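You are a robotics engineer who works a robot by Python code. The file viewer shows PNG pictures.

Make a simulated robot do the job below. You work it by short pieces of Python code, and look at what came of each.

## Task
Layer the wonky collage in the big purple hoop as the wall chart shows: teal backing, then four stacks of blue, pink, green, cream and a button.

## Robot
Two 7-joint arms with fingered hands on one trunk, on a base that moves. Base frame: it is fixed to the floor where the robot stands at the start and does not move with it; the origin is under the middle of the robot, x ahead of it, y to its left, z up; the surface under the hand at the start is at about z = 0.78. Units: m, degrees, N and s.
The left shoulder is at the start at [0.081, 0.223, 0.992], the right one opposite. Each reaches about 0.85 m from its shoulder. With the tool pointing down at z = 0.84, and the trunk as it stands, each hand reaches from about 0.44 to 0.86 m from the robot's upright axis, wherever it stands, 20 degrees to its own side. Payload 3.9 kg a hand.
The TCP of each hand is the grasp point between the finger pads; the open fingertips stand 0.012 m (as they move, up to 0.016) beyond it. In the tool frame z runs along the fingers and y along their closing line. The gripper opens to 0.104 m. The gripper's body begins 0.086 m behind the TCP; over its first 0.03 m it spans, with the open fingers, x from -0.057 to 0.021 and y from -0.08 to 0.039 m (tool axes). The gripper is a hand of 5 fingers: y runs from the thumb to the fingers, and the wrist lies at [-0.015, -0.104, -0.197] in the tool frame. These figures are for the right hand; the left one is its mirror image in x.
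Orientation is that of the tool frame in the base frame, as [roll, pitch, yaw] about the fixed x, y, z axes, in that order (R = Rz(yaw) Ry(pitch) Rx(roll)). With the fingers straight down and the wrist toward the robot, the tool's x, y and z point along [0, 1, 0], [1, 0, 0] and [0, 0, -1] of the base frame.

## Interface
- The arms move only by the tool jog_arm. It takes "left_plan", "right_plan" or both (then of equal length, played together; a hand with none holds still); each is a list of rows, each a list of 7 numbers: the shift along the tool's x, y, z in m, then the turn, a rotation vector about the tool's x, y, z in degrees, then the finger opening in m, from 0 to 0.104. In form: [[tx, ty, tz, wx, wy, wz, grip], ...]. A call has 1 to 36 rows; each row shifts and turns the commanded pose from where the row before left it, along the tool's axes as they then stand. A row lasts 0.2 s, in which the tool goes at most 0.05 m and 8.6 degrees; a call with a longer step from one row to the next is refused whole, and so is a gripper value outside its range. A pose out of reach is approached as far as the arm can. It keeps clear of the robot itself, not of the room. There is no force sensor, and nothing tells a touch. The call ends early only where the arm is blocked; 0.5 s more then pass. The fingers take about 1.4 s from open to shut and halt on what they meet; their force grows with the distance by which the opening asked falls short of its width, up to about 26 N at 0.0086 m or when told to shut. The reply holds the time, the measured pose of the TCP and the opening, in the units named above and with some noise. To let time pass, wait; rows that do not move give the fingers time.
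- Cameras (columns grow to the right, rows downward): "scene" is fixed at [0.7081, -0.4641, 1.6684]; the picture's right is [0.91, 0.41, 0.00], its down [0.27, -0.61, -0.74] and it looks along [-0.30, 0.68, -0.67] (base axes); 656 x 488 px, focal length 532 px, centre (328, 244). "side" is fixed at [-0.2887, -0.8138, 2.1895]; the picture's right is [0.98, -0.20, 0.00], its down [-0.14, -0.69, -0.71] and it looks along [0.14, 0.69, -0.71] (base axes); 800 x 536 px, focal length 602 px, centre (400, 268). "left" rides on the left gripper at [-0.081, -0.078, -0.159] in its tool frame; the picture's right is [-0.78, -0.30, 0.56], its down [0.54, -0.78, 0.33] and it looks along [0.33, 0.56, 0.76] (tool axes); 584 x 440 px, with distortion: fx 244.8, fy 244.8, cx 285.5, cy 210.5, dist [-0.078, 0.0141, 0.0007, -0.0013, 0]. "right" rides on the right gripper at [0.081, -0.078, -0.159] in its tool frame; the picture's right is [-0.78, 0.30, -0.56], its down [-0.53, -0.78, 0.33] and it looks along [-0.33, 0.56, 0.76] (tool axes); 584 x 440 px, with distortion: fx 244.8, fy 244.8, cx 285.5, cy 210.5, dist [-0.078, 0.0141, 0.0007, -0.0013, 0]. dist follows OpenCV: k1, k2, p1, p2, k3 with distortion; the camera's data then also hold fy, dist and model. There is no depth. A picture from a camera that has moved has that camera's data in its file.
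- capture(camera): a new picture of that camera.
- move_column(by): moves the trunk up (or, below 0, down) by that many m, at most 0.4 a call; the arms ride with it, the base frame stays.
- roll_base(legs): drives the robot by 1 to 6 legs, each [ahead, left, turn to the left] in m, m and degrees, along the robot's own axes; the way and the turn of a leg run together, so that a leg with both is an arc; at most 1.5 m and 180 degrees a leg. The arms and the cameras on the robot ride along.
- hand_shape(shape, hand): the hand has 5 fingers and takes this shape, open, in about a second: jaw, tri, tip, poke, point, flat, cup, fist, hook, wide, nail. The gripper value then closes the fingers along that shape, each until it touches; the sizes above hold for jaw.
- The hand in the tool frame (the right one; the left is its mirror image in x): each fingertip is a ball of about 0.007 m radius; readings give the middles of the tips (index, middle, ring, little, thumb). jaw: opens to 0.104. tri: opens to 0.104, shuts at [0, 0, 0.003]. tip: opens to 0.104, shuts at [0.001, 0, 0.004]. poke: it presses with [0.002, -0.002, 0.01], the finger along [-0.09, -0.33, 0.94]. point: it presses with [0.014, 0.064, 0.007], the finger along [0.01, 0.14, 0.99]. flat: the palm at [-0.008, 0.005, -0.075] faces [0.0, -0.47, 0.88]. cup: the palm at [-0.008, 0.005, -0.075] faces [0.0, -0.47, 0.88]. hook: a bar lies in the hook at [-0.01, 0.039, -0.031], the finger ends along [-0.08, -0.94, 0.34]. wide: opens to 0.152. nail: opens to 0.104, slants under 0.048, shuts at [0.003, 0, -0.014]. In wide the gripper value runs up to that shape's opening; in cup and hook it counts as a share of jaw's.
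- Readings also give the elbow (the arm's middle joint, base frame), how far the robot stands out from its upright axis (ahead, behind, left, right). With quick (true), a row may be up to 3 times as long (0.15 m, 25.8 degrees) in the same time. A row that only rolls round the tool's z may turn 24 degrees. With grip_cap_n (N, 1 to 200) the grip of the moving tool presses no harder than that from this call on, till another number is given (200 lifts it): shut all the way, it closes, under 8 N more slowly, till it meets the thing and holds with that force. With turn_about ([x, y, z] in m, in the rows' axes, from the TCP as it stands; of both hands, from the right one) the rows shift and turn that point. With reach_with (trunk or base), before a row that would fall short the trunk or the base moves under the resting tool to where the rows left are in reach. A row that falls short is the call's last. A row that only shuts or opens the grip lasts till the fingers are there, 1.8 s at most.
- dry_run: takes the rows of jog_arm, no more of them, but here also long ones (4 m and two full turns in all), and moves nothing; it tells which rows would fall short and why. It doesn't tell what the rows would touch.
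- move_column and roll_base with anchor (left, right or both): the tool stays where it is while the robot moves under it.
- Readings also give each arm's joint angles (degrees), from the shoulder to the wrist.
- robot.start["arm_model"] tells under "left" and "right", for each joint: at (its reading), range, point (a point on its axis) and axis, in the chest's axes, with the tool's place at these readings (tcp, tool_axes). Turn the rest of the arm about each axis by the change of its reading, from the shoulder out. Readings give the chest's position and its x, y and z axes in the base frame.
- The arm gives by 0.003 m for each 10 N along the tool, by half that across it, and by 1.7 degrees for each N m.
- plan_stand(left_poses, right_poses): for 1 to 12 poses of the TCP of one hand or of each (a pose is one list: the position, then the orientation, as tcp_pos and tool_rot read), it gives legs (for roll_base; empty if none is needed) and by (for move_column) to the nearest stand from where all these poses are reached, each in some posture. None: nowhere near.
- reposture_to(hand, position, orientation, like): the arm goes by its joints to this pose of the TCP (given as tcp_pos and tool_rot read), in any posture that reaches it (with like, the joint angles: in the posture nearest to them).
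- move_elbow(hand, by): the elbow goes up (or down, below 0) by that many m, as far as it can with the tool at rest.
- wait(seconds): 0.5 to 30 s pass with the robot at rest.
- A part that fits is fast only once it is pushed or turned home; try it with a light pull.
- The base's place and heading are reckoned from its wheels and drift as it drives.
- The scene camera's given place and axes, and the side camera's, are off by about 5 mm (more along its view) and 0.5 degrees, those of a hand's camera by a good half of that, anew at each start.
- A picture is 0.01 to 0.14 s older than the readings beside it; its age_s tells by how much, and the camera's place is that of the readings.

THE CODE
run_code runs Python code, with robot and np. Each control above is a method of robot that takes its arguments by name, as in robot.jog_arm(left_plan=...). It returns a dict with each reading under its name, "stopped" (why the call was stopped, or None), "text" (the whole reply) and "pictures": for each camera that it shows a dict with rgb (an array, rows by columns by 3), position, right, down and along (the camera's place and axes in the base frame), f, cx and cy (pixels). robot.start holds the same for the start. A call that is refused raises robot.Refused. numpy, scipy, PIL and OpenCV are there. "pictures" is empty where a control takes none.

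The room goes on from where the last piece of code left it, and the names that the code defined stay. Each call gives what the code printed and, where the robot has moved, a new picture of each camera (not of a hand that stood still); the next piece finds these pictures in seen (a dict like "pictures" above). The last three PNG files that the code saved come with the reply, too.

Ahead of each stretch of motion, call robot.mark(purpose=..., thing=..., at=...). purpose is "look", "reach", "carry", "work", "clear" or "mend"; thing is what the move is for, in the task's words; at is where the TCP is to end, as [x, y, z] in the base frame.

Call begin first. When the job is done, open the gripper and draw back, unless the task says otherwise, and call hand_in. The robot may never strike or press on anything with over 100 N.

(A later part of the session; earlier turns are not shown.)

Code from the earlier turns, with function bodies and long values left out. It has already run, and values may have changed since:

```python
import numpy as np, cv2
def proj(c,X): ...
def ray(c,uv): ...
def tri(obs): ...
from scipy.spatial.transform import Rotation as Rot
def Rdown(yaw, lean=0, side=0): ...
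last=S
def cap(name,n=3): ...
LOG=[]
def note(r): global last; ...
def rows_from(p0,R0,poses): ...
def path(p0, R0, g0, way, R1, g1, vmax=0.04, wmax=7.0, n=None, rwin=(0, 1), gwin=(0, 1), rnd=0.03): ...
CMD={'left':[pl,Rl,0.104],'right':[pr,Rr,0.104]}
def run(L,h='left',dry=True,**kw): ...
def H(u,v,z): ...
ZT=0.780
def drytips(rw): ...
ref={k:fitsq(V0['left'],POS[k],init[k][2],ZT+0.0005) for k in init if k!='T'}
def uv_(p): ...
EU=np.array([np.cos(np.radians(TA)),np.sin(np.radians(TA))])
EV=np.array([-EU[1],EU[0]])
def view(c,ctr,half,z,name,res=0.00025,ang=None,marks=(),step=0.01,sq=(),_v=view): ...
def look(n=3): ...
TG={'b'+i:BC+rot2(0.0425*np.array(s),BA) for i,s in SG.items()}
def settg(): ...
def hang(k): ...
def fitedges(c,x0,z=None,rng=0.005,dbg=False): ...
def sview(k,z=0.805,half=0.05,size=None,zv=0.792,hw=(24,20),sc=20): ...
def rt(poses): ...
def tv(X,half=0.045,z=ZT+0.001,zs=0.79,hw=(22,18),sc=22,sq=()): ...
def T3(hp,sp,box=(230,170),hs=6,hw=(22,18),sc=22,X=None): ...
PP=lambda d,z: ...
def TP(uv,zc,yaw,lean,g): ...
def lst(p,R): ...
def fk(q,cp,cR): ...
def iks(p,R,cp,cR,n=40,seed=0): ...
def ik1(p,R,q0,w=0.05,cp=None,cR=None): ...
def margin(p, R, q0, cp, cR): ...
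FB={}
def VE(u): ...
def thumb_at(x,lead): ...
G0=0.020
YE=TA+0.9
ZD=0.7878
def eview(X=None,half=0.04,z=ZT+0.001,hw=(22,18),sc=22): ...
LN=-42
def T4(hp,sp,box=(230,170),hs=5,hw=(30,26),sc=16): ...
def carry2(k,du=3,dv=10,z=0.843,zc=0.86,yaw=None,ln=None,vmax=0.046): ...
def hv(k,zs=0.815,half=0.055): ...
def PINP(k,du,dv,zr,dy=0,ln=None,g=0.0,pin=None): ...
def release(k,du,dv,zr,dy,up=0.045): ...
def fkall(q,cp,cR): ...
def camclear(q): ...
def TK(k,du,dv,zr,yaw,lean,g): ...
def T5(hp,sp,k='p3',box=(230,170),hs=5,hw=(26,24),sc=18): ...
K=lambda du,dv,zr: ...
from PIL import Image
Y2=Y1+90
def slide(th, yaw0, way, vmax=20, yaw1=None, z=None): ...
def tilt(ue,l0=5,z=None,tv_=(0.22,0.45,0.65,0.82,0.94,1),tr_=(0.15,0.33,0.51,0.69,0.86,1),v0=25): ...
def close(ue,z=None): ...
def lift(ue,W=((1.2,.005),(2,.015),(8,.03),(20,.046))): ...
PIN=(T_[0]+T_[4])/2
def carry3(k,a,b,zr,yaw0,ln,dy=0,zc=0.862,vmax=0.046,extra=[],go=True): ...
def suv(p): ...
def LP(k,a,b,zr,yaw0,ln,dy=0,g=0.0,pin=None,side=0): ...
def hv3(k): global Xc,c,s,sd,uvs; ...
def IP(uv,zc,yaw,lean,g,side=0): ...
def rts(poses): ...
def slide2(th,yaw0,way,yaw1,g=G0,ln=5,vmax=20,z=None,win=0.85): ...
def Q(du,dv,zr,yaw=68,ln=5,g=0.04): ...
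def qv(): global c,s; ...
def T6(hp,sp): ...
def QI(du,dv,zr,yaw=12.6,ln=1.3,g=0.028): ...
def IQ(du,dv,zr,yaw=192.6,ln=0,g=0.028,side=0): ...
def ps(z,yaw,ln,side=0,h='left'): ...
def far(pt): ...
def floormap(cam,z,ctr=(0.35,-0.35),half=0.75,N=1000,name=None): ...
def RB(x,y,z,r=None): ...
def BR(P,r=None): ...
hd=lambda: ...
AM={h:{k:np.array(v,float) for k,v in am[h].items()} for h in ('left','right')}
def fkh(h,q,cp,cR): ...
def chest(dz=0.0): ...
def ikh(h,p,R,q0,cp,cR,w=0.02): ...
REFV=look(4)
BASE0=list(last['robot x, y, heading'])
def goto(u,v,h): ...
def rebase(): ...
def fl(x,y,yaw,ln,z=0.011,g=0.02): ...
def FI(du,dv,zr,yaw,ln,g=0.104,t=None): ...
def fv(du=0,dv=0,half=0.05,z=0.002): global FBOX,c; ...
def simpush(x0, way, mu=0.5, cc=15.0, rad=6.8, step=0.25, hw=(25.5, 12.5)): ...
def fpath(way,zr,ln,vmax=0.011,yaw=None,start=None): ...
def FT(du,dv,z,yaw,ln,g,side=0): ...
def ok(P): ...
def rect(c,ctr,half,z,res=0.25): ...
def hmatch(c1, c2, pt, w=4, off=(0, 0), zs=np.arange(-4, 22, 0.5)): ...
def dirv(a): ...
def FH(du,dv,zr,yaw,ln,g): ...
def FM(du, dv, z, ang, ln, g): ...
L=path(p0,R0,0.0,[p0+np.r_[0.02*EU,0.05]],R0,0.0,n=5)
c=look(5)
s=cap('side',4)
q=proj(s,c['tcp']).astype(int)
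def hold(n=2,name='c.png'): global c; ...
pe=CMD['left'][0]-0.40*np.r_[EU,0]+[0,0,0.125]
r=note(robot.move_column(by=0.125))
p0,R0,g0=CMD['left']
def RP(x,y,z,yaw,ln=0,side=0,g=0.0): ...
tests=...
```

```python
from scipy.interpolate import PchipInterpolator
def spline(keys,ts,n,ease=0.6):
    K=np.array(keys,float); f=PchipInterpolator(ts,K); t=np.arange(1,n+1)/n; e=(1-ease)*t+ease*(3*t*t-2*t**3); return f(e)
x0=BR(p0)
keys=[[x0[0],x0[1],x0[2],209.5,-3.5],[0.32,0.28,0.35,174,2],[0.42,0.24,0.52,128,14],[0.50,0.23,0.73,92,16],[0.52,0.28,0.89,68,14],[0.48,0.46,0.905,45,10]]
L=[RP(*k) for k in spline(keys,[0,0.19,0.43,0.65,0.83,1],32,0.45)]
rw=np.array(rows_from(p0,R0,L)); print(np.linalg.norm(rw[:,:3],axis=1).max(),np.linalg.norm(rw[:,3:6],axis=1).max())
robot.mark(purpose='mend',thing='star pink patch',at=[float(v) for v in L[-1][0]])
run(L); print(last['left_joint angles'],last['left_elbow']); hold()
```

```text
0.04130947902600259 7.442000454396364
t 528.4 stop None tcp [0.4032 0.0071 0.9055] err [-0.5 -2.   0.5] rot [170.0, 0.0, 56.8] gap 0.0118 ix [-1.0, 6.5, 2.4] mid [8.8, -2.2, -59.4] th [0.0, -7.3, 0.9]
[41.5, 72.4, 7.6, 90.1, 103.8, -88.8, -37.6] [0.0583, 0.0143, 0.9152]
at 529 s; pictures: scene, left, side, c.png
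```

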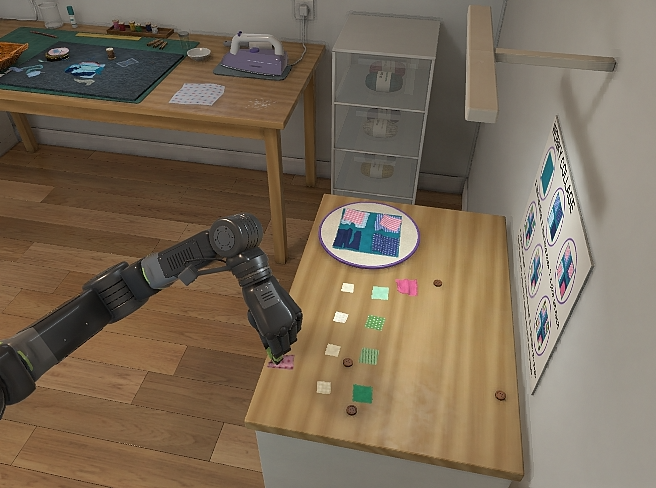

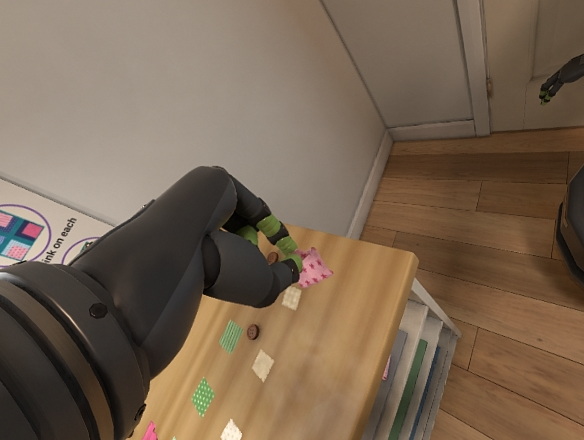

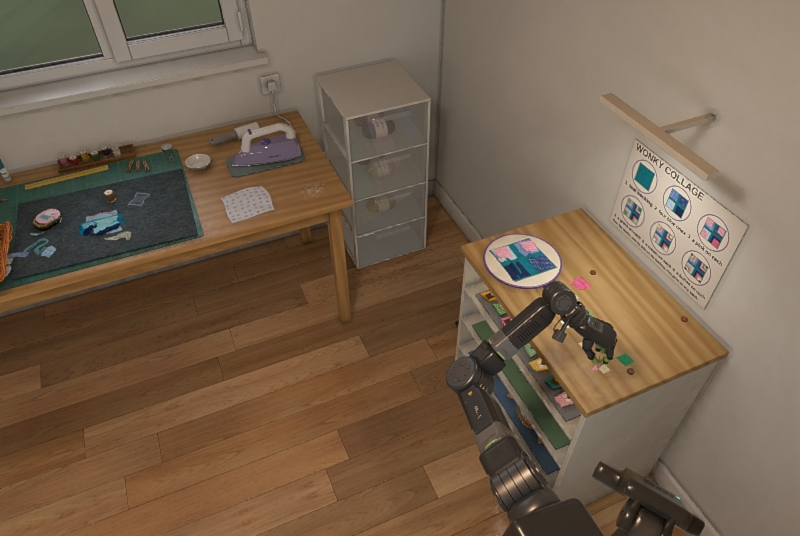

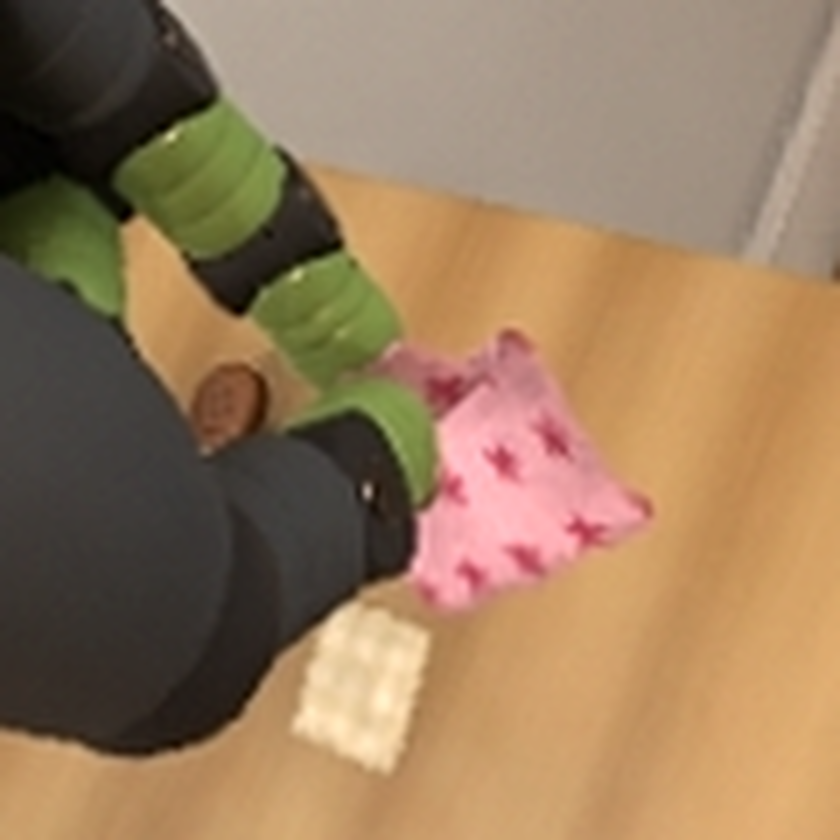

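```python
def zoom(cam,X,half,name,n=4,s=None,gain=1.0):
    s_=cap(cam,n); s_.pop('all'); q=proj(s_,X).astype(int); s=s or int(420/half)
    Image.fromarray(cv2.resize(np.clip(s_['rgb'][q[1]-half:q[1]+half,q[0]-half:q[0]+half]*gain,0,255).astype(np.uint8),None,fx=s,fy=s,interpolation=cv2.INTER_LANCZOS4)).save(name); return s_
sA=zoom('scene',c['tcp']-[0,0,0.02],28,'a.png')
print(BASE0)
def arc(D,th):
    t=np.radians(th); M=np.array([[np.sin(t),-(1-np.cos(t))],[1-np.cos(t),np.sin(t)]])/t; a=np.linalg.solve(M,D); return [float(a[0]),float(a[1]),float(th)]
D=BR([BASE0[0],BASE0[1],0])[:2]; leg=arc(D,BASE0[2]-hd()); print(D,leg)
x=BR(CMD['left'][0]); a=np.radians(BASE0[2]); pe=[BASE0[0]+x[0]*np.cos(a)-x[1]*np.sin(a),BASE0[1]+x[0]*np.sin(a)+x[1]*np.cos(a),x[2]]; print(uv_(pe))
robot.mark(purpose='mend',thing='star pink patch',at=[float(v) for v in pe])
r=note(robot.roll_base(legs=[leg])); print(r['stopped'],r['robot x, y, heading'],r['left_finger_gap'])
rebase(); hold(); cN=c
sB=zoom('scene',c['tcp']-[0,0,0.02],28,'b.png')
```

```text
[0.0315, -0.1478, -18.8]
[0.08384827 0.38112433] [-0.01923656207944789, 0.3943851856325369, -30.4]
[ 163.2 -433.2]
None [0.0312, -0.1534, -19.8] 0.0118
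sync: cmd-mine mm [-0.3 -0.5 -0.1] meas-cmd [0.3 0.5 0.1] rpy [170.    -0.04  25.22]
at 532 s; pictures: scene, right, left, side, a.png, c.png, b.png
```

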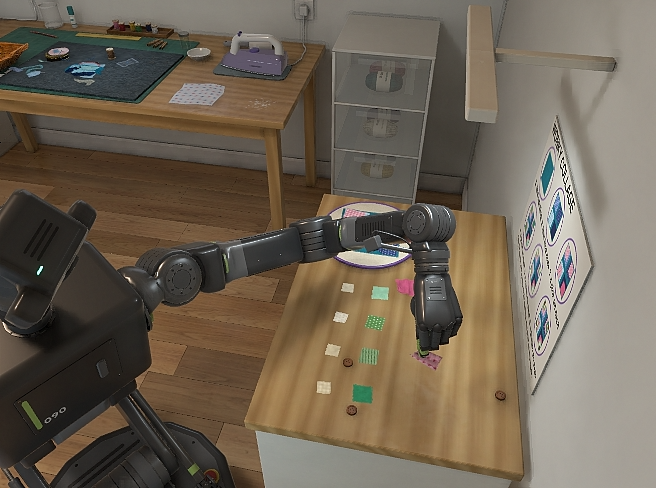

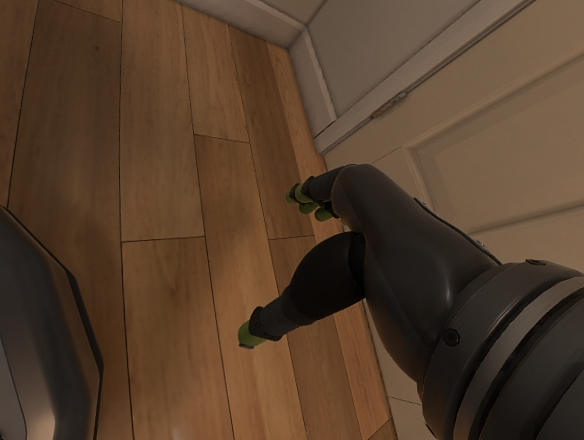

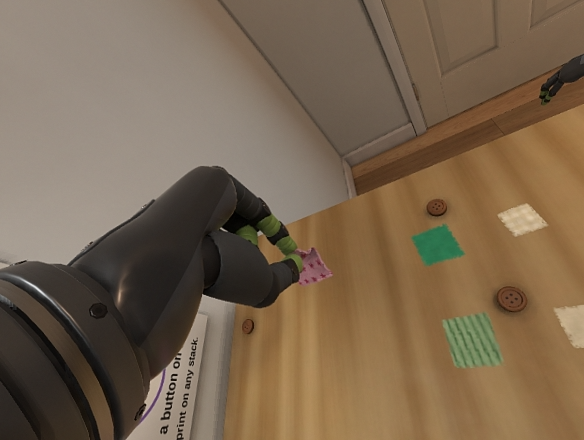

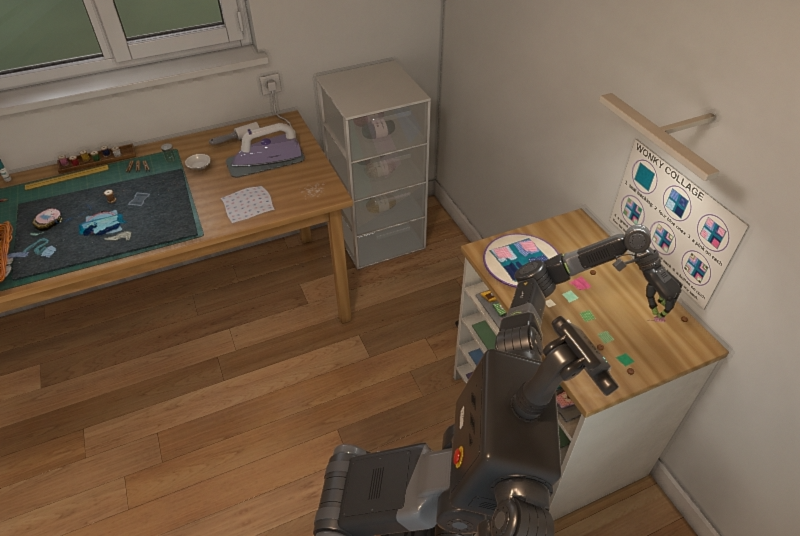

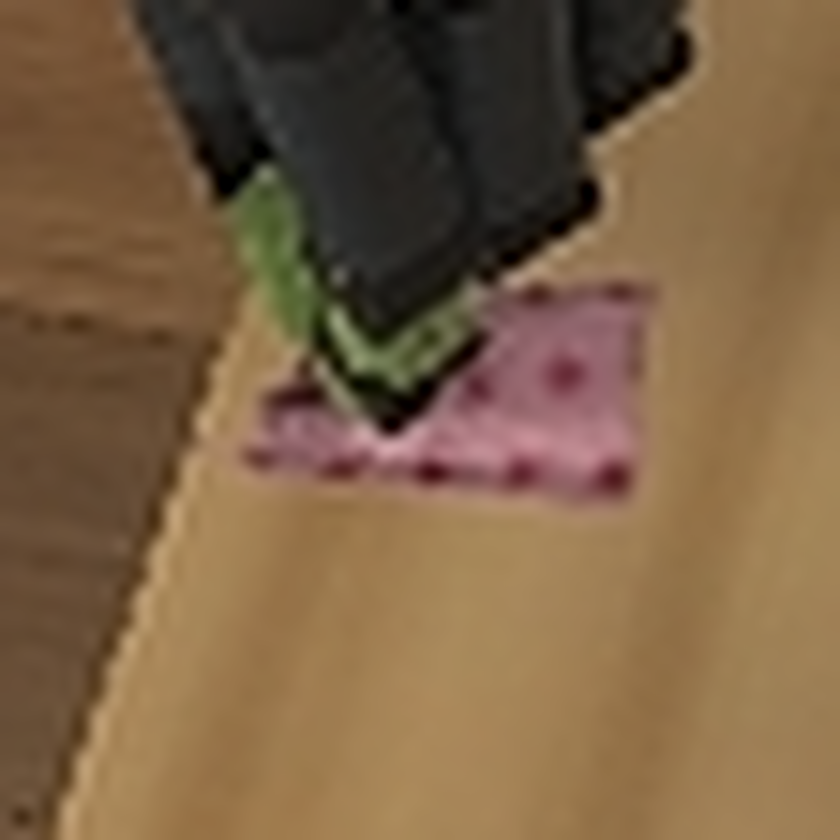

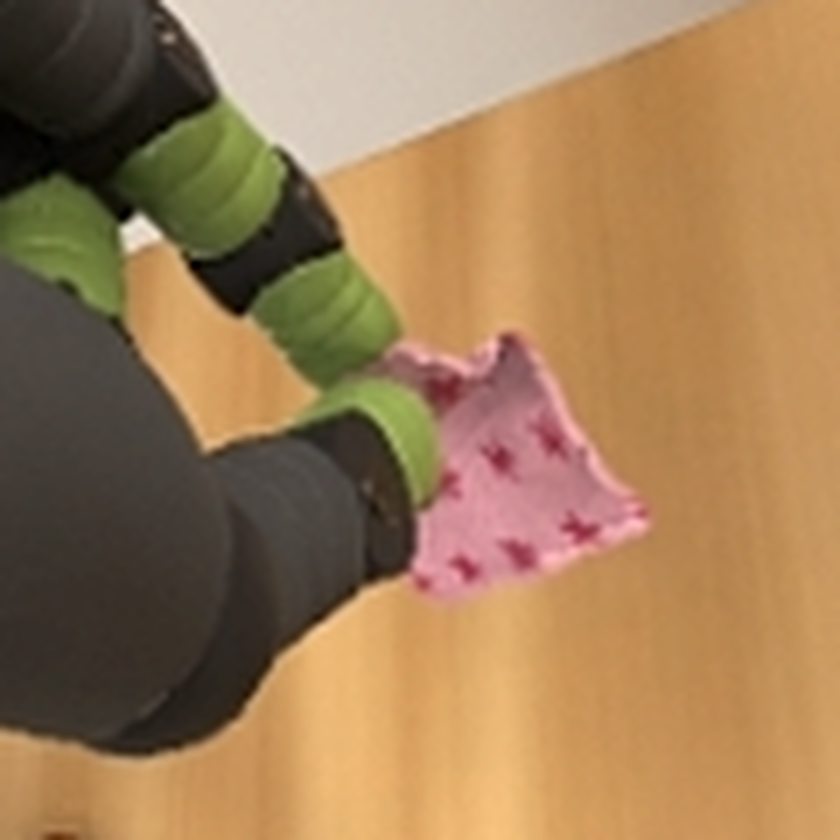

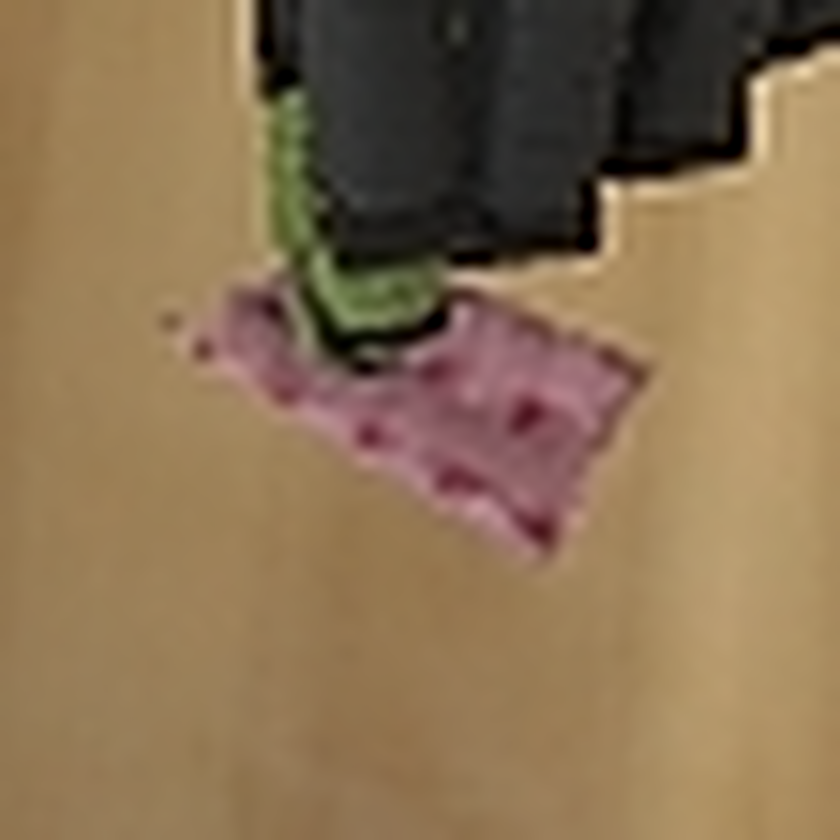

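```python
print(type(REFV), TG, YE, LN, G0, ZD, PIN, Y2)
view(cN,np.array(H(0.03,-0.43,0)),0.12,ZT+0.001,'a.png',res=0.12/440,sq=[tuple(ref[k]) for k in ('g3','g4','c3','c4')],step=0.02)
tp=[cN['tcp']+cN['R']@cN['tips'][i] for i in (0,4)]
q=proj(sB,np.array(tp)); q0=proj(sB,cN['tcp']-[0,0,0.02]).astype(int); print((q-(q0-28)+0.5)*15)
```

```text
<class 'dict'> {'b1': array([-0.03951605, -0.03597761]), 'b2': array([-0.03847761,  0.04901605]), 'b3': array([0.03977689, 0.04422195]), 'b4': array([ 0.04022195, -0.04077689]), 'p1': array([-0.054, -0.048]), 'p2': array([-0.0505,  0.0485]), 'p3': array([0.0485, 0.0465]), 'p4': array([ 0.05  , -0.0485])} 12.631133701671233 -42 0.02 0.7878 [-0.0007  -0.00245  0.00435] 102.73113370167124
[[461.94281864 394.27046725]
 [450.53552847 300.75225353]]
at 532 s; pictures: a.png
```

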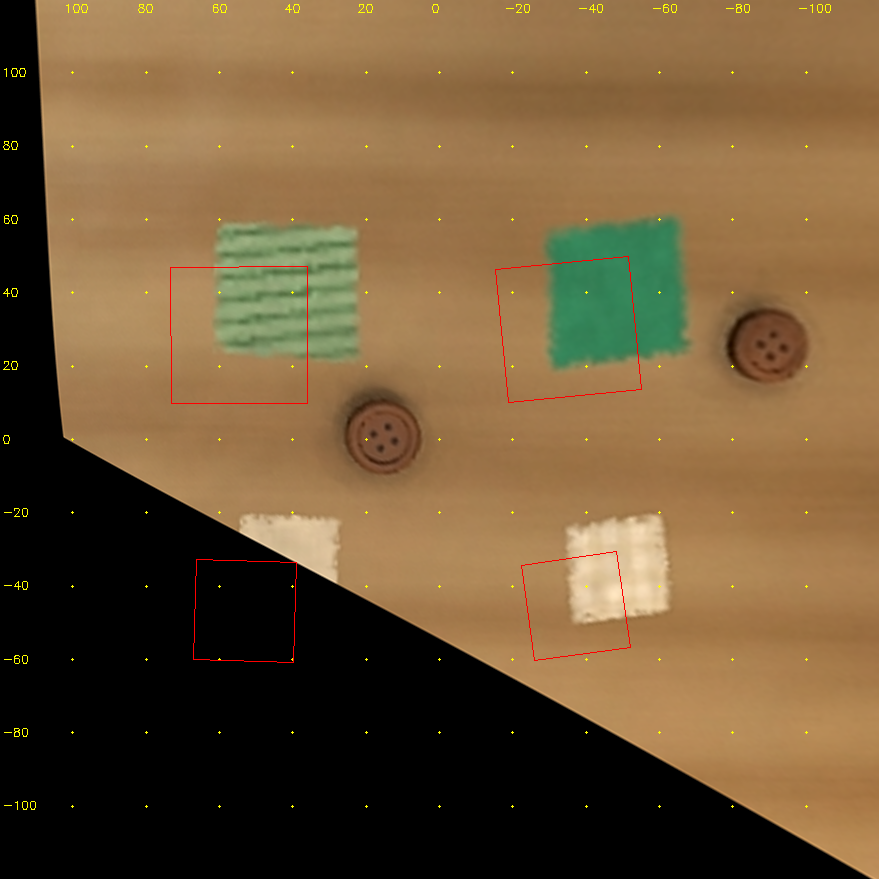

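```python
sh=0.0115*EU-0.0125*EV; M={}
for k in ('g3','g4','c4'):
    x0=np.array(ref[k],float); x0[:2]+=sh; x0[2]-=1; M[k]=fitedges(cN,x0,dbg=True); print(k,np.round(M[k],4),np.round(FB[k],4))
def fitT(M,Rf):
    A=np.array([M[k][:2] for k in M]); B=np.array([Rf[k][:2] for k in M]); a=A-A.mean(0); b=B-B.mean(0)
    th=np.arctan2((a[:,0]*b[:,1]-a[:,1]*b[:,0]).sum(),(a*b).sum()); Rz=np.array([[np.cos(th),-np.sin(th)],[np.sin(th),np.cos(th)]])
    print('rot',np.degrees(th).round(2),'shift mm',((B.mean(0)-A.mean(0))*1000).round(1),'res',((b-a@Rz.T)*1000).round(1).tolist(),'angles',[round(Rf[k][2]-M[k][2],1) for k in M]); return th,A.mean(0),B.mean(0)
T1=fitT(M,FB); T2=fitT(M,ref)
print({k:(type(v)) for k,v in REFV.items()})
```

```text
edges [9 9 9 9] rms 0.64 d [ 0.4 -0.3 -0.2  0. ]
g3 [ 0.534   0.1581 10.7898  0.0373] [ 0.5188  0.1662 11.0475  0.0358]
edges [9 9 9 9] rms 0.23 d [-1.  -1.1  0.3  0.1]
g4 [ 0.5524  0.0697 16.8154  0.0365] [ 0.5389  0.08   18.4704  0.0365]
edges [9 9 9 9] rms 0.28 d [-1.7  0.3 -1.2 -0.1]
c4 [ 0.4783  0.0539 17.6281  0.0262] [ 0.4655  0.0623 18.7653  0.0261]
rot 1.22 shift mm [-13.8   8.9] res [[-0.0, -1.1], [-0.2, 0.7], [0.2, 0.4]] angles [np.float64(0.3), np.float64(1.7), np.float64(1.1)]
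rot 1.04 shift mm [-13.   10.3] res [[0.0, -0.2], [-0.2, 0.2], [0.2, 0.1]] angles [np.float64(1.2), np.float64(0.7), np.float64(2.2)]
{'position': <class 'numpy.ndarray'>, 'right': <class 'numpy.ndarray'>, 'down': <class 'numpy.ndarray'>, 'along': <class 'numpy.ndarray'>, 'f': <class 'float'>, 'cx': <class 'float'>, 'cy': <class 'float'>, 'fy': <class 'float'>, 'dist': <class 'numpy.ndarray'>, 'model': <class 'str'>, 'age_s': <class 'float'>, 'rgb': <class 'numpy.ndarray'>, 'spread': <class 'numpy.ndarray'>, 'keys': <class 'list'>, 'raw': <class 'tuple'>, 'tcp': <class 'numpy.ndarray'>, 'R': <class 'numpy.ndarray'>, 'tips': <class 'numpy.ndarray'>}
at 532 s; pictures: none, as the robot has not moved
```

```python
def setT(thd,A,B):
    global OR,OT,OTH
    OTH=thd; OR=Rot.from_rotvec([0,0,np.radians(thd)]).as_matrix(); OT=np.r_[B,0]-OR@np.r_[A,0]
setT(1.1,T1[1],(T1[2]+2*T2[2])/3)
def fixr(r):
    r=dict(r)
    if r.get('fixed'): return r
    r['fixed']=True; r['raw']={k:r[k] for k in r if k.endswith(('tcp_pos','tool_rot','elbow')) or k=='robot x, y, heading'}
    for h in ('left','right'):
        if h+'_tcp_pos' in r:
            r[h+'_tcp_pos']=(OR@np.array(r[h+'_tcp_pos'])+OT).round(4).tolist(); a=list(r[h+'_tool_rot']); a[2]=round(a[2]+OTH,2); r[h+'_tool_rot']=a
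        if h+'_elbow' in r: r[h+'_elbow']=(OR@np.array(r[h+'_elbow'])+OT).round(4).tolist()
    if 'robot x, y, heading' in r:
        b=r['robot x, y, heading']; r['robot x, y, heading']=[*(OR@np.r_[b[:2],0]+OT)[:2].round(4).tolist(),round(b[2]+OTH,2)]
    return r
def note(r):
    global last
    last=fixr(r); LOG.append({k:v for k,v in last.items() if k!='pictures'}); return last
if '_cap0' not in globals(): _cap0=cap; _dry0=drytips
def cap(name,n=3):
    c=_cap0(name,n)
    if name in ('left','right'):
        c['position']=OR@c['position']+OT
        for k in ('right','down','along'): c[k]=OR@c[k]
    return c
def drytips(rw): return _dry0(rw)@OR.T+OT
note(last); rebase(); print(last['robot x, y, heading'])
c=look(3); M={k:fitedges(c,ref[k],dbg=True) for k in ('g3','g4','c4')}
s=zoom('scene',c['tcp']-[0,0,0.02],28,'b.png'); cN=c; sB=s
tp=[c['tcp']+c['R']@c['tips'][i] for i in (0,4)]; q=proj(s,np.array(tp)); q0=proj(s,c['tcp']-[0,0,0.02]).astype(int); print((q-(q0-28)+0.5)*15, q0-28, uv_(c['tcp']), s['position'])
sd=zoom('side',c['tcp']-[0,0,0.02],18,'a.png',gain=1.4); print(proj(sd,c['tcp']-[0,0,0.02]).astype(int)-18); hold(3)
```

```text
sync: cmd-mine mm [-0.2 -0.5 -0.1] meas-cmd [0.2 0.5 0.1] rpy [170.    -0.04  26.32]
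[0.0227, -0.1529, -18.7]
edges [9 9 9 9] rms 0.62 d [-0.4 -0.1 -0.3  0. ]
edges [9 9 9 9] rms 0.24 d [-0.1 -0.6  0.4  0.1]
edges [9 9 9 9] rms 0.26 d [-0.4 -0.6 -1.2 -0.1]
[[452.47683609 381.32374702]
 [439.93481376 290.31712006]] [394 326] [ 155.  -433.2] [ 0.7081 -0.4641  1.6684]
[633 298]
at 532 s; pictures: scene, side, b.png, a.png, c.png
```

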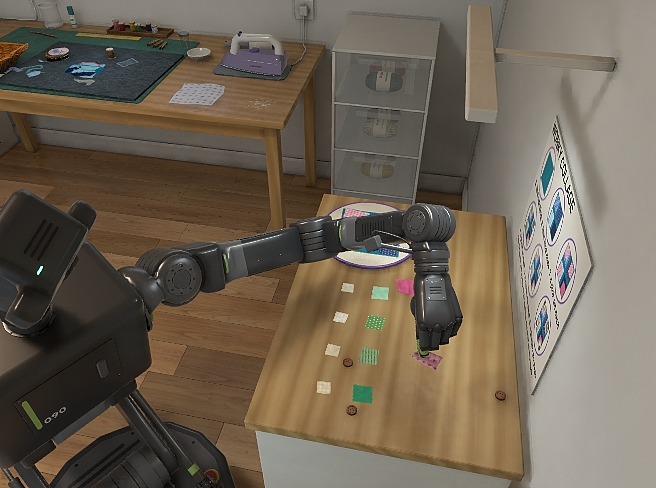

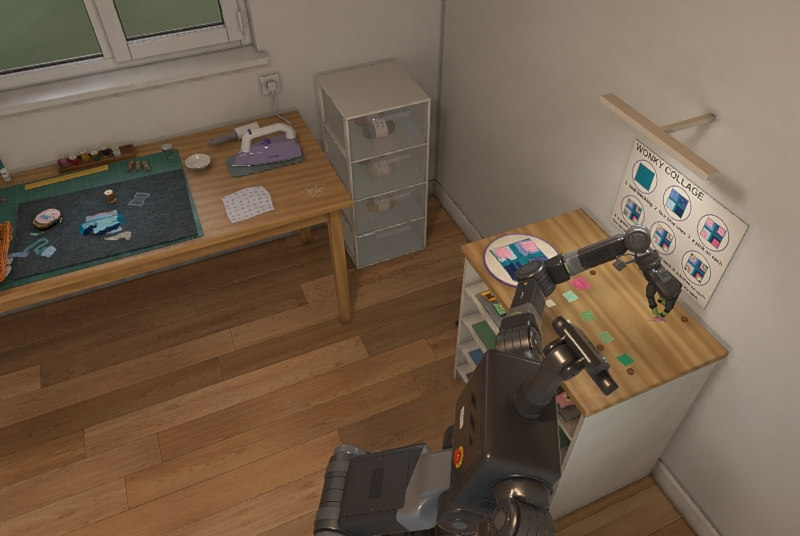

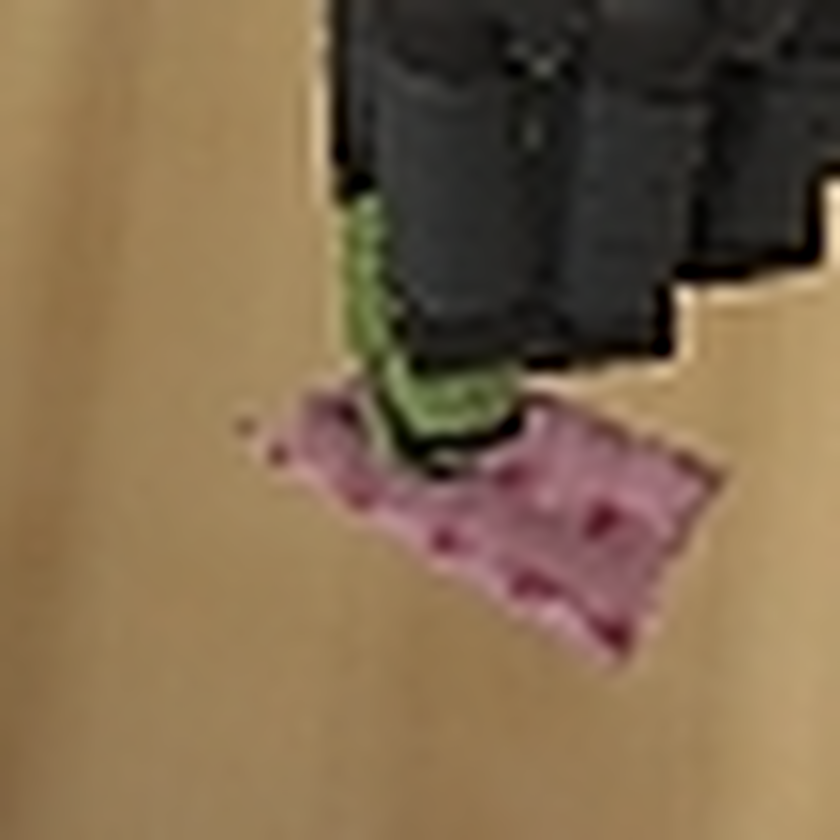

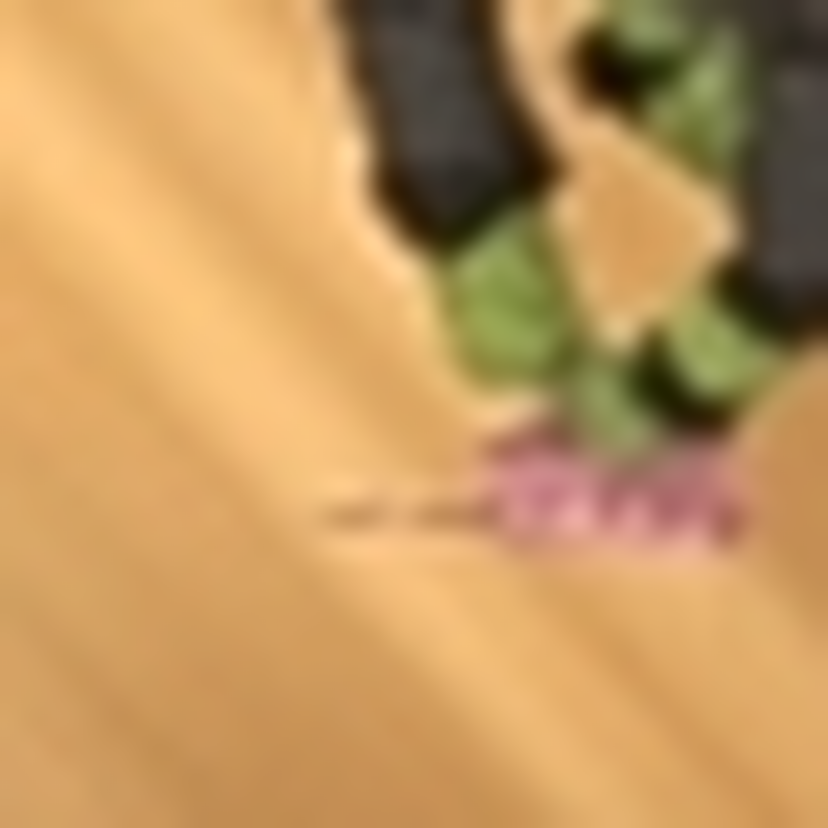

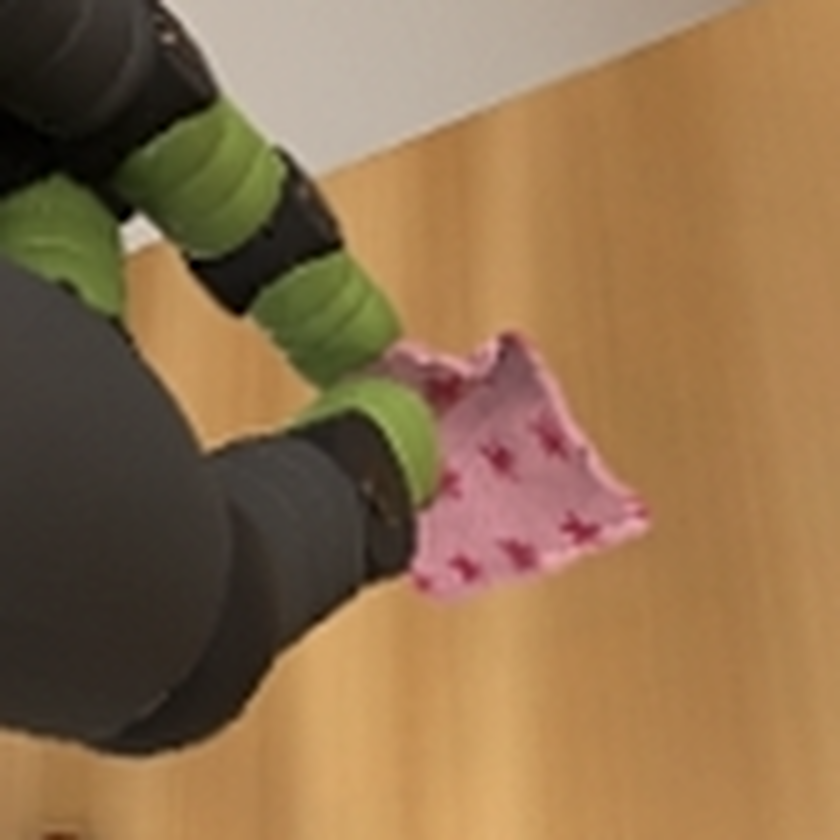

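```python
print(last['time'], last['left_tcp_pos'], last['left_tool_rot'], last['left_joint angles'])
hp=lambda x,y:(240+(x+0.5)/7-0.5,200+(y+0.5)/7-0.5)
sp=lambda x,y:(394+(x+0.5)/15-0.5,326+(y+0.5)/15-0.5)
dp=lambda x,y:(633+(x+0.5)/23-0.5,298+(y+0.5)/23-0.5)
tp=np.array([c['tcp']+c['R']@c['tips'][i] for i in (0,4)]); pin=tp.mean(0)
print('side tips px',((proj(sd,tp)-[633,298]+0.5)*23).round())
# local frame: level, y along the pinch line (thumb to index)
Rl=Rdown(26.32,0)
loc=lambda X:((X-pin)@Rl*1000*[1,1,-1]).round(1)
for nm,o in dict(crownA=[(c,hp(515,335)),(sB,sp(272,452))],legcorner=[(c,hp(648,520)),(sB,sp(240,425))]).items():
    X,e=tri(o); print(nm,loc(X),e)
# rays in local frame
for nm,cc,uv in (('h crown',c,hp(515,335)),('h leg corner',c,hp(648,520)),('h leg edge',c,hp(430,600)),('h ear fold',c,hp(470,372)),('s crownB',sB,sp(625,668)),('s flapB',sB,sp(722,475)),('d left',sd,dp(320,512)),('d right',sd,dp(742,515))):
    r_=ray(cc,np.array(uv)); print(nm,[loc(cc['position']+r_*(pin[2]-d/1000-cc['position'][2])/r_[2]).tolist() for d in (5,15,25,35)])
```

```text
531.9 [0.6262, 0.1305, 0.9058] [170.0, 0.0, 26.2] [41.7, 72.4, 7.5, 90.1, 103.8, -88.9, -37.6]
side tips px [[531. 374.]
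 [438. 307.]]
crownA [-17.7   5.8 -12.6] [array([ 2.8, -1.4]), array([ 1.4, -0.4])]
legcorner [-17.3 -12.4 -32.4] [array([ 2., -1.]), array([ 1. , -0.3])]
h crown [[-18.1, 0.7, -5.0], [-14.0, 7.7, -15.0], [-9.9, 14.7, -25.0], [-5.8, 21.6, -35.0]]
h leg corner [[-25.4, -26.4, -5.0], [-21.8, -21.3, -15.0], [-18.1, -16.1, -25.0], [-14.5, -11.0, -35.0]]
h leg edge [[0.6, -22.7, -5.0], [6.0, -17.3, -15.0], [11.4, -11.9, -25.0], [16.8, -6.6, -35.0]]
h ear fold [[-11.6, -0.4, -5.0], [-7.0, 6.5, -15.0], [-2.4, 13.3, -25.0], [2.1, 20.2, -35.0]]
s crownB [[13.7, 43.5, -5.0], [16.4, 36.7, -15.0], [19.0, 29.8, -25.0], [21.7, 23.0, -35.0]]
s flapB [[30.1, 17.5, -5.0], [32.9, 10.3, -15.0], [35.8, 3.1, -25.0], [38.6, -4.1, -35.0]]
d left [[-34.2, 3.0, -5.0], [-24.8, -0.4, -15.0], [-15.5, -3.8, -25.0], [-6.1, -7.2, -35.0]]
d right [[6.0, 34.5, -5.0], [15.6, 31.3, -15.0], [25.3, 28.2, -25.0], [34.9, 25.0, -35.0]]
at 532 s; pictures: none, as the robot has not moved
```

```python
PC=np.array([-0.0005,-0.0004,0.0017])   # pinch point, tool frame
def EP(u,inn,h,yaw,ln,side,g=0.0):   # pinch at hoop u, inn mm inside the right edge, h mm over the table
    R=Rdown(yaw,ln,side); return np.array(H(u/1000,(VE(u)+inn)/1000,ZT+h/1000))-R@PC,R,g
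e=EP(170,-26,25,38,8,20); p0,R0,g0=CMD['left']
L=path(p0,R0,0.0,[EP(168,-24,75,38,8,20)[0],e[0]],e[1],0.0,vmax=0.03,rwin=(0,0.7))
print(len(L),rt(L+[EP(170,10,14,38,4,15),EP(170,100,11,38,0,10)]))
robot.mark(purpose='mend',thing='star pink patch',at=[float(v) for v in e[0]])
run(L); print(last['left_joint angles'])
def three(h1=28,h2=18,dz=0.015):
    global sB,sd,hp,sp,dp,pin
    hold(3); pin=c['tcp']+c['R']@PC; X=pin-[0,0,dz]
    sB=zoom('scene',X,h1,'b.png'); sd=zoom('side',X,h2,'a.png',gain=1.3)
    a=proj(sB,X).astype(int)-h1; b=proj(sd,X).astype(int)-h2; s1=int(420/h1); s2=int(420/h2)
    sp=lambda x,y:(a[0]+(x+0.5)/s1-0.5,a[1]+(y+0.5)/s1-0.5); dp=lambda x,y:(b[0]+(x+0.5)/s2-0.5,b[1]+(y+0.5)/s2-0.5)
    q=uv_(pin); print('pinch u',q[0],'in',round(q[1]-VE(q[0]),1),'h',round((pin[2]-ZT)*1000,1),'scene px',((proj(sB,pin)-a+0.5)*s1).round(),'side px',((proj(sd,pin)-b+0.5)*s2).round())
three()
```

```text
10 OK
t 534.7 stop None tcp [ 0.6728 -0.0163  0.8057] err [ 0.5  1.2 -1.1] rot [171.5, -19.9, 40.9] gap 0.0118 ix [-1.0, 6.5, 2.4] mid [8.8, -2.2, -59.4] th [-0.3, -7.3, 1.3]
[47.6, 58.4, -19.3, 113.3, 54.2, -69.8, -6.4]
pinch u 170.9 in -23.5 h 23.5 scene px [445. 375.] side px [473. 376.]
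at 535 s; pictures: scene, left, side, c.png, b.png, a.png
```

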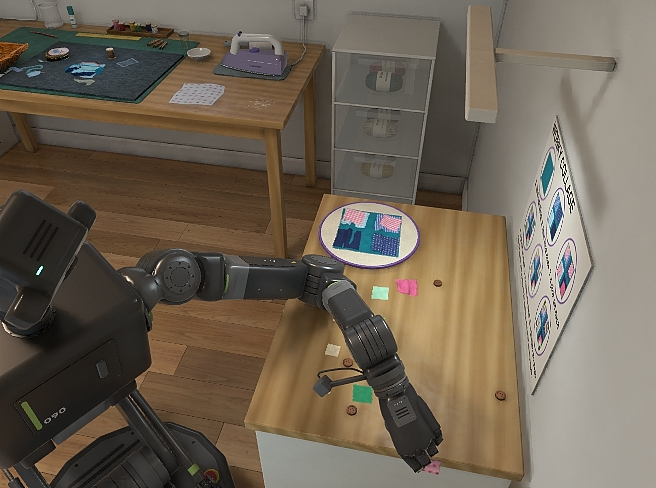

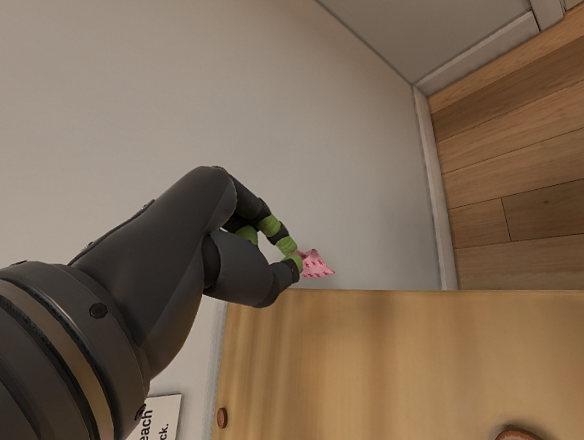

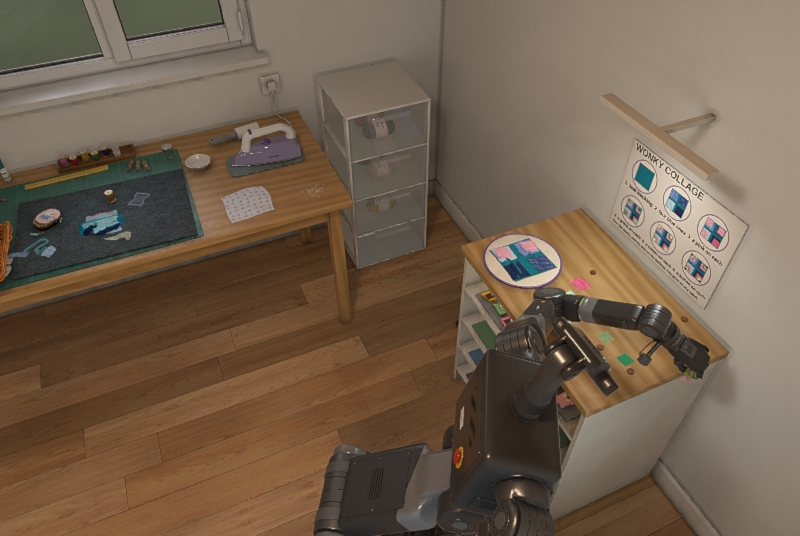

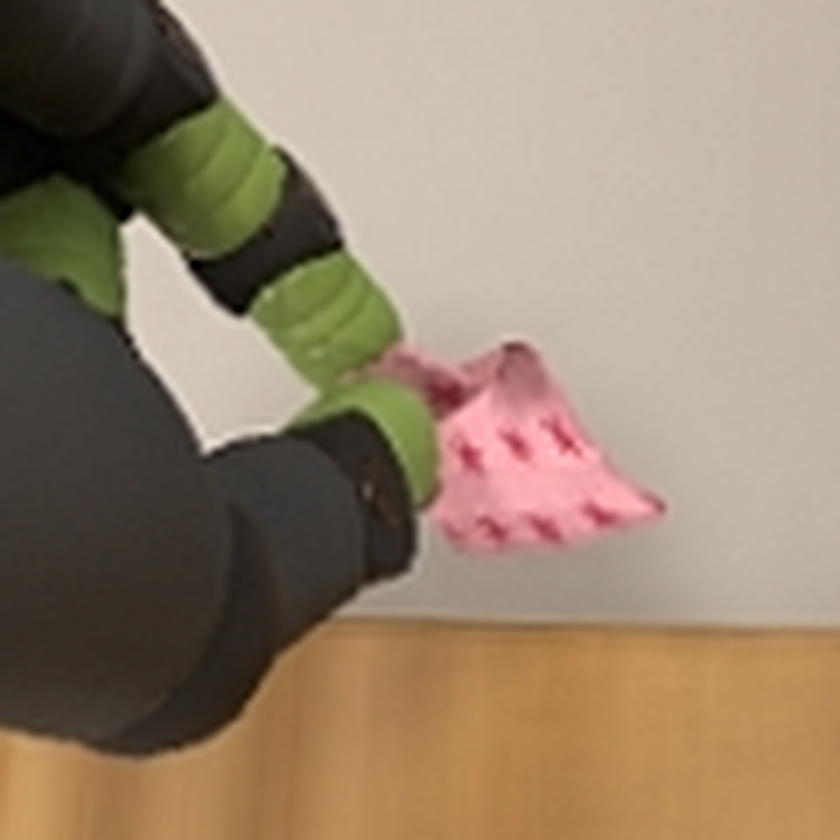

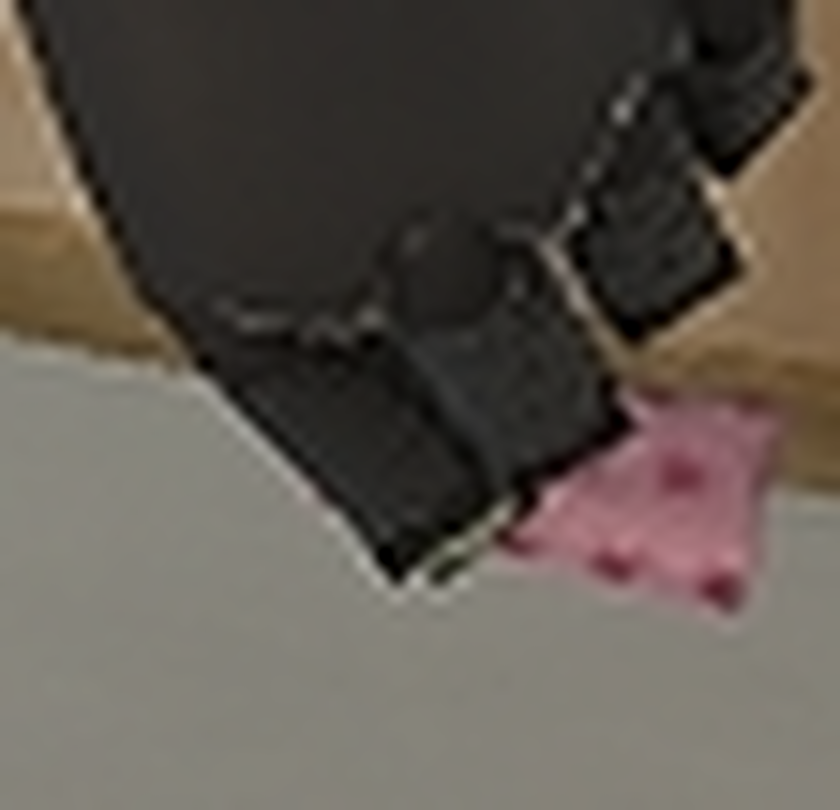

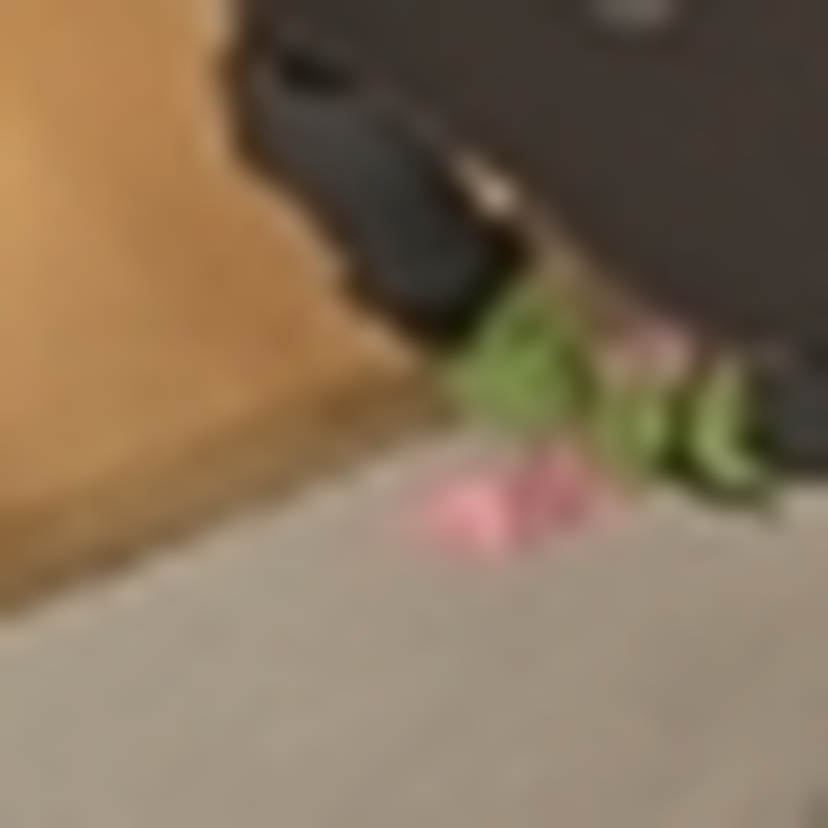

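```python
print(last['left_elbow'],uv_(last['left_elbow']))
def erel(X): q=uv_(X); return np.round([q[0],q[1]-VE(q[0]),(X[2]-ZT)*1000],1)
print('edge px scene',[((proj(sB,np.array(H(u/1000,VE(u)/1000,ZT)))-np.array(sp(0,0)))*15).round() for u in (120,170,220)])
print('edge px side',[((proj(sd,np.array(H(u/1000,VE(u)/1000,ZT)))-np.array(dp(0,0)))*23).round() for u in (120,170,220)])
for nm,o in dict(flapB=[(sB,sp(785,405-15)),(sd,dp(670-112,335-24))],legA=[(c,hp(662,508)),(sd,dp(415-112,515-24))],crownA=[(c,hp(520,342)),(sd,dp(625-112,500-24))]).items():
    X,e_=tri(o); print(nm,erel(X),e_)
for nm,cc,uv in (('flapB',sB,sp(785,390)),('crownB',sB,sp(738,595)),('legB',c,hp(450,545))):
    r_=ray(cc,np.array(uv)); print(nm,[erel(cc['position']+r_*(ZT+h/1000-cc['position'][2])/r_[2]).tolist() for h in (20,10,0,-10,-20)])
```

```text
[0.3664, 0.2585, 0.8548] [ -73.5 -255.9]
edge px scene [array([  3., 195.]), array([433., 277.]), array([869., 360.])]
edge px side [array([-53., 481.]), array([269., 342.]), array([586., 207.])]
flapB [210.8  -6.1  -4.4] [array([-0.4,  1.6]), array([-0.3, -0.9])]
legA [166.  -14.7 -14.4] [array([-3.8,  0.9]), array([-0.6,  1. ])]
crownA [174.7 -32.2   3.8] [array([-5.8,  2. ]), array([-0.9,  1.7])]
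flapB [[208.6, -15.9, 20.0], [209.7, -10.7, 10.0], [210.8, -5.5, 0.0], [211.9, -0.3, -10.0], [213.0, 4.9, -20.0]]
crownB [[205.0, -40.6, 20.0], [206.0, -35.6, 10.0], [207.1, -30.7, 0.0], [208.1, -25.7, -10.0], [209.1, -20.7, -20.0]]
legB [[158.1, -8.0, 20.0], [170.7, -9.1, 10.0], [183.4, -10.2, 0.0], [196.0, -11.4, -10.0], [208.6, -12.5, -20.0]]
at 535 s; pictures: none, as the robot has not moved
```

```python
W=[(-25,30,8,20),(-21,33,8,20),(-14,33,8,20),(-9,29,7,19),(-4,24,6,18),(3,19,5,16),(10,14,3,14),(17,11.5,2,12),(22,11,1,11)]
L=[EP(170,i,h,38,ln,sd_) for i,h,ln,sd_ in W]
robot.mark(purpose='mend',thing='star pink patch',at=[float(v) for v in L[-1][0]])
run(L); print(last['left_joint angles'],last['left_elbow']); three(dz=0.005)
```

```text
t 537.3 stop None tcp [0.6631 0.0299 0.7929] err [0.2 0.4 0.1] rot [179.0, -10.7, 38.2] gap 0.0118 ix [-1.0, 6.5, 2.4] mid [8.8, -2.2, -59.4] th [-0.3, -7.3, 1.3]
[47.6, 62.7, -17.0, 105.6, 69.1, -74.4, -13.4] [0.3583, 0.2767, 0.873]
pinch u 170.1 in 22.9 h 10.8 scene px [433. 411.] side px [448. 403.]
at 537 s; pictures: scene, left, side, c.png, b.png, a.png
```

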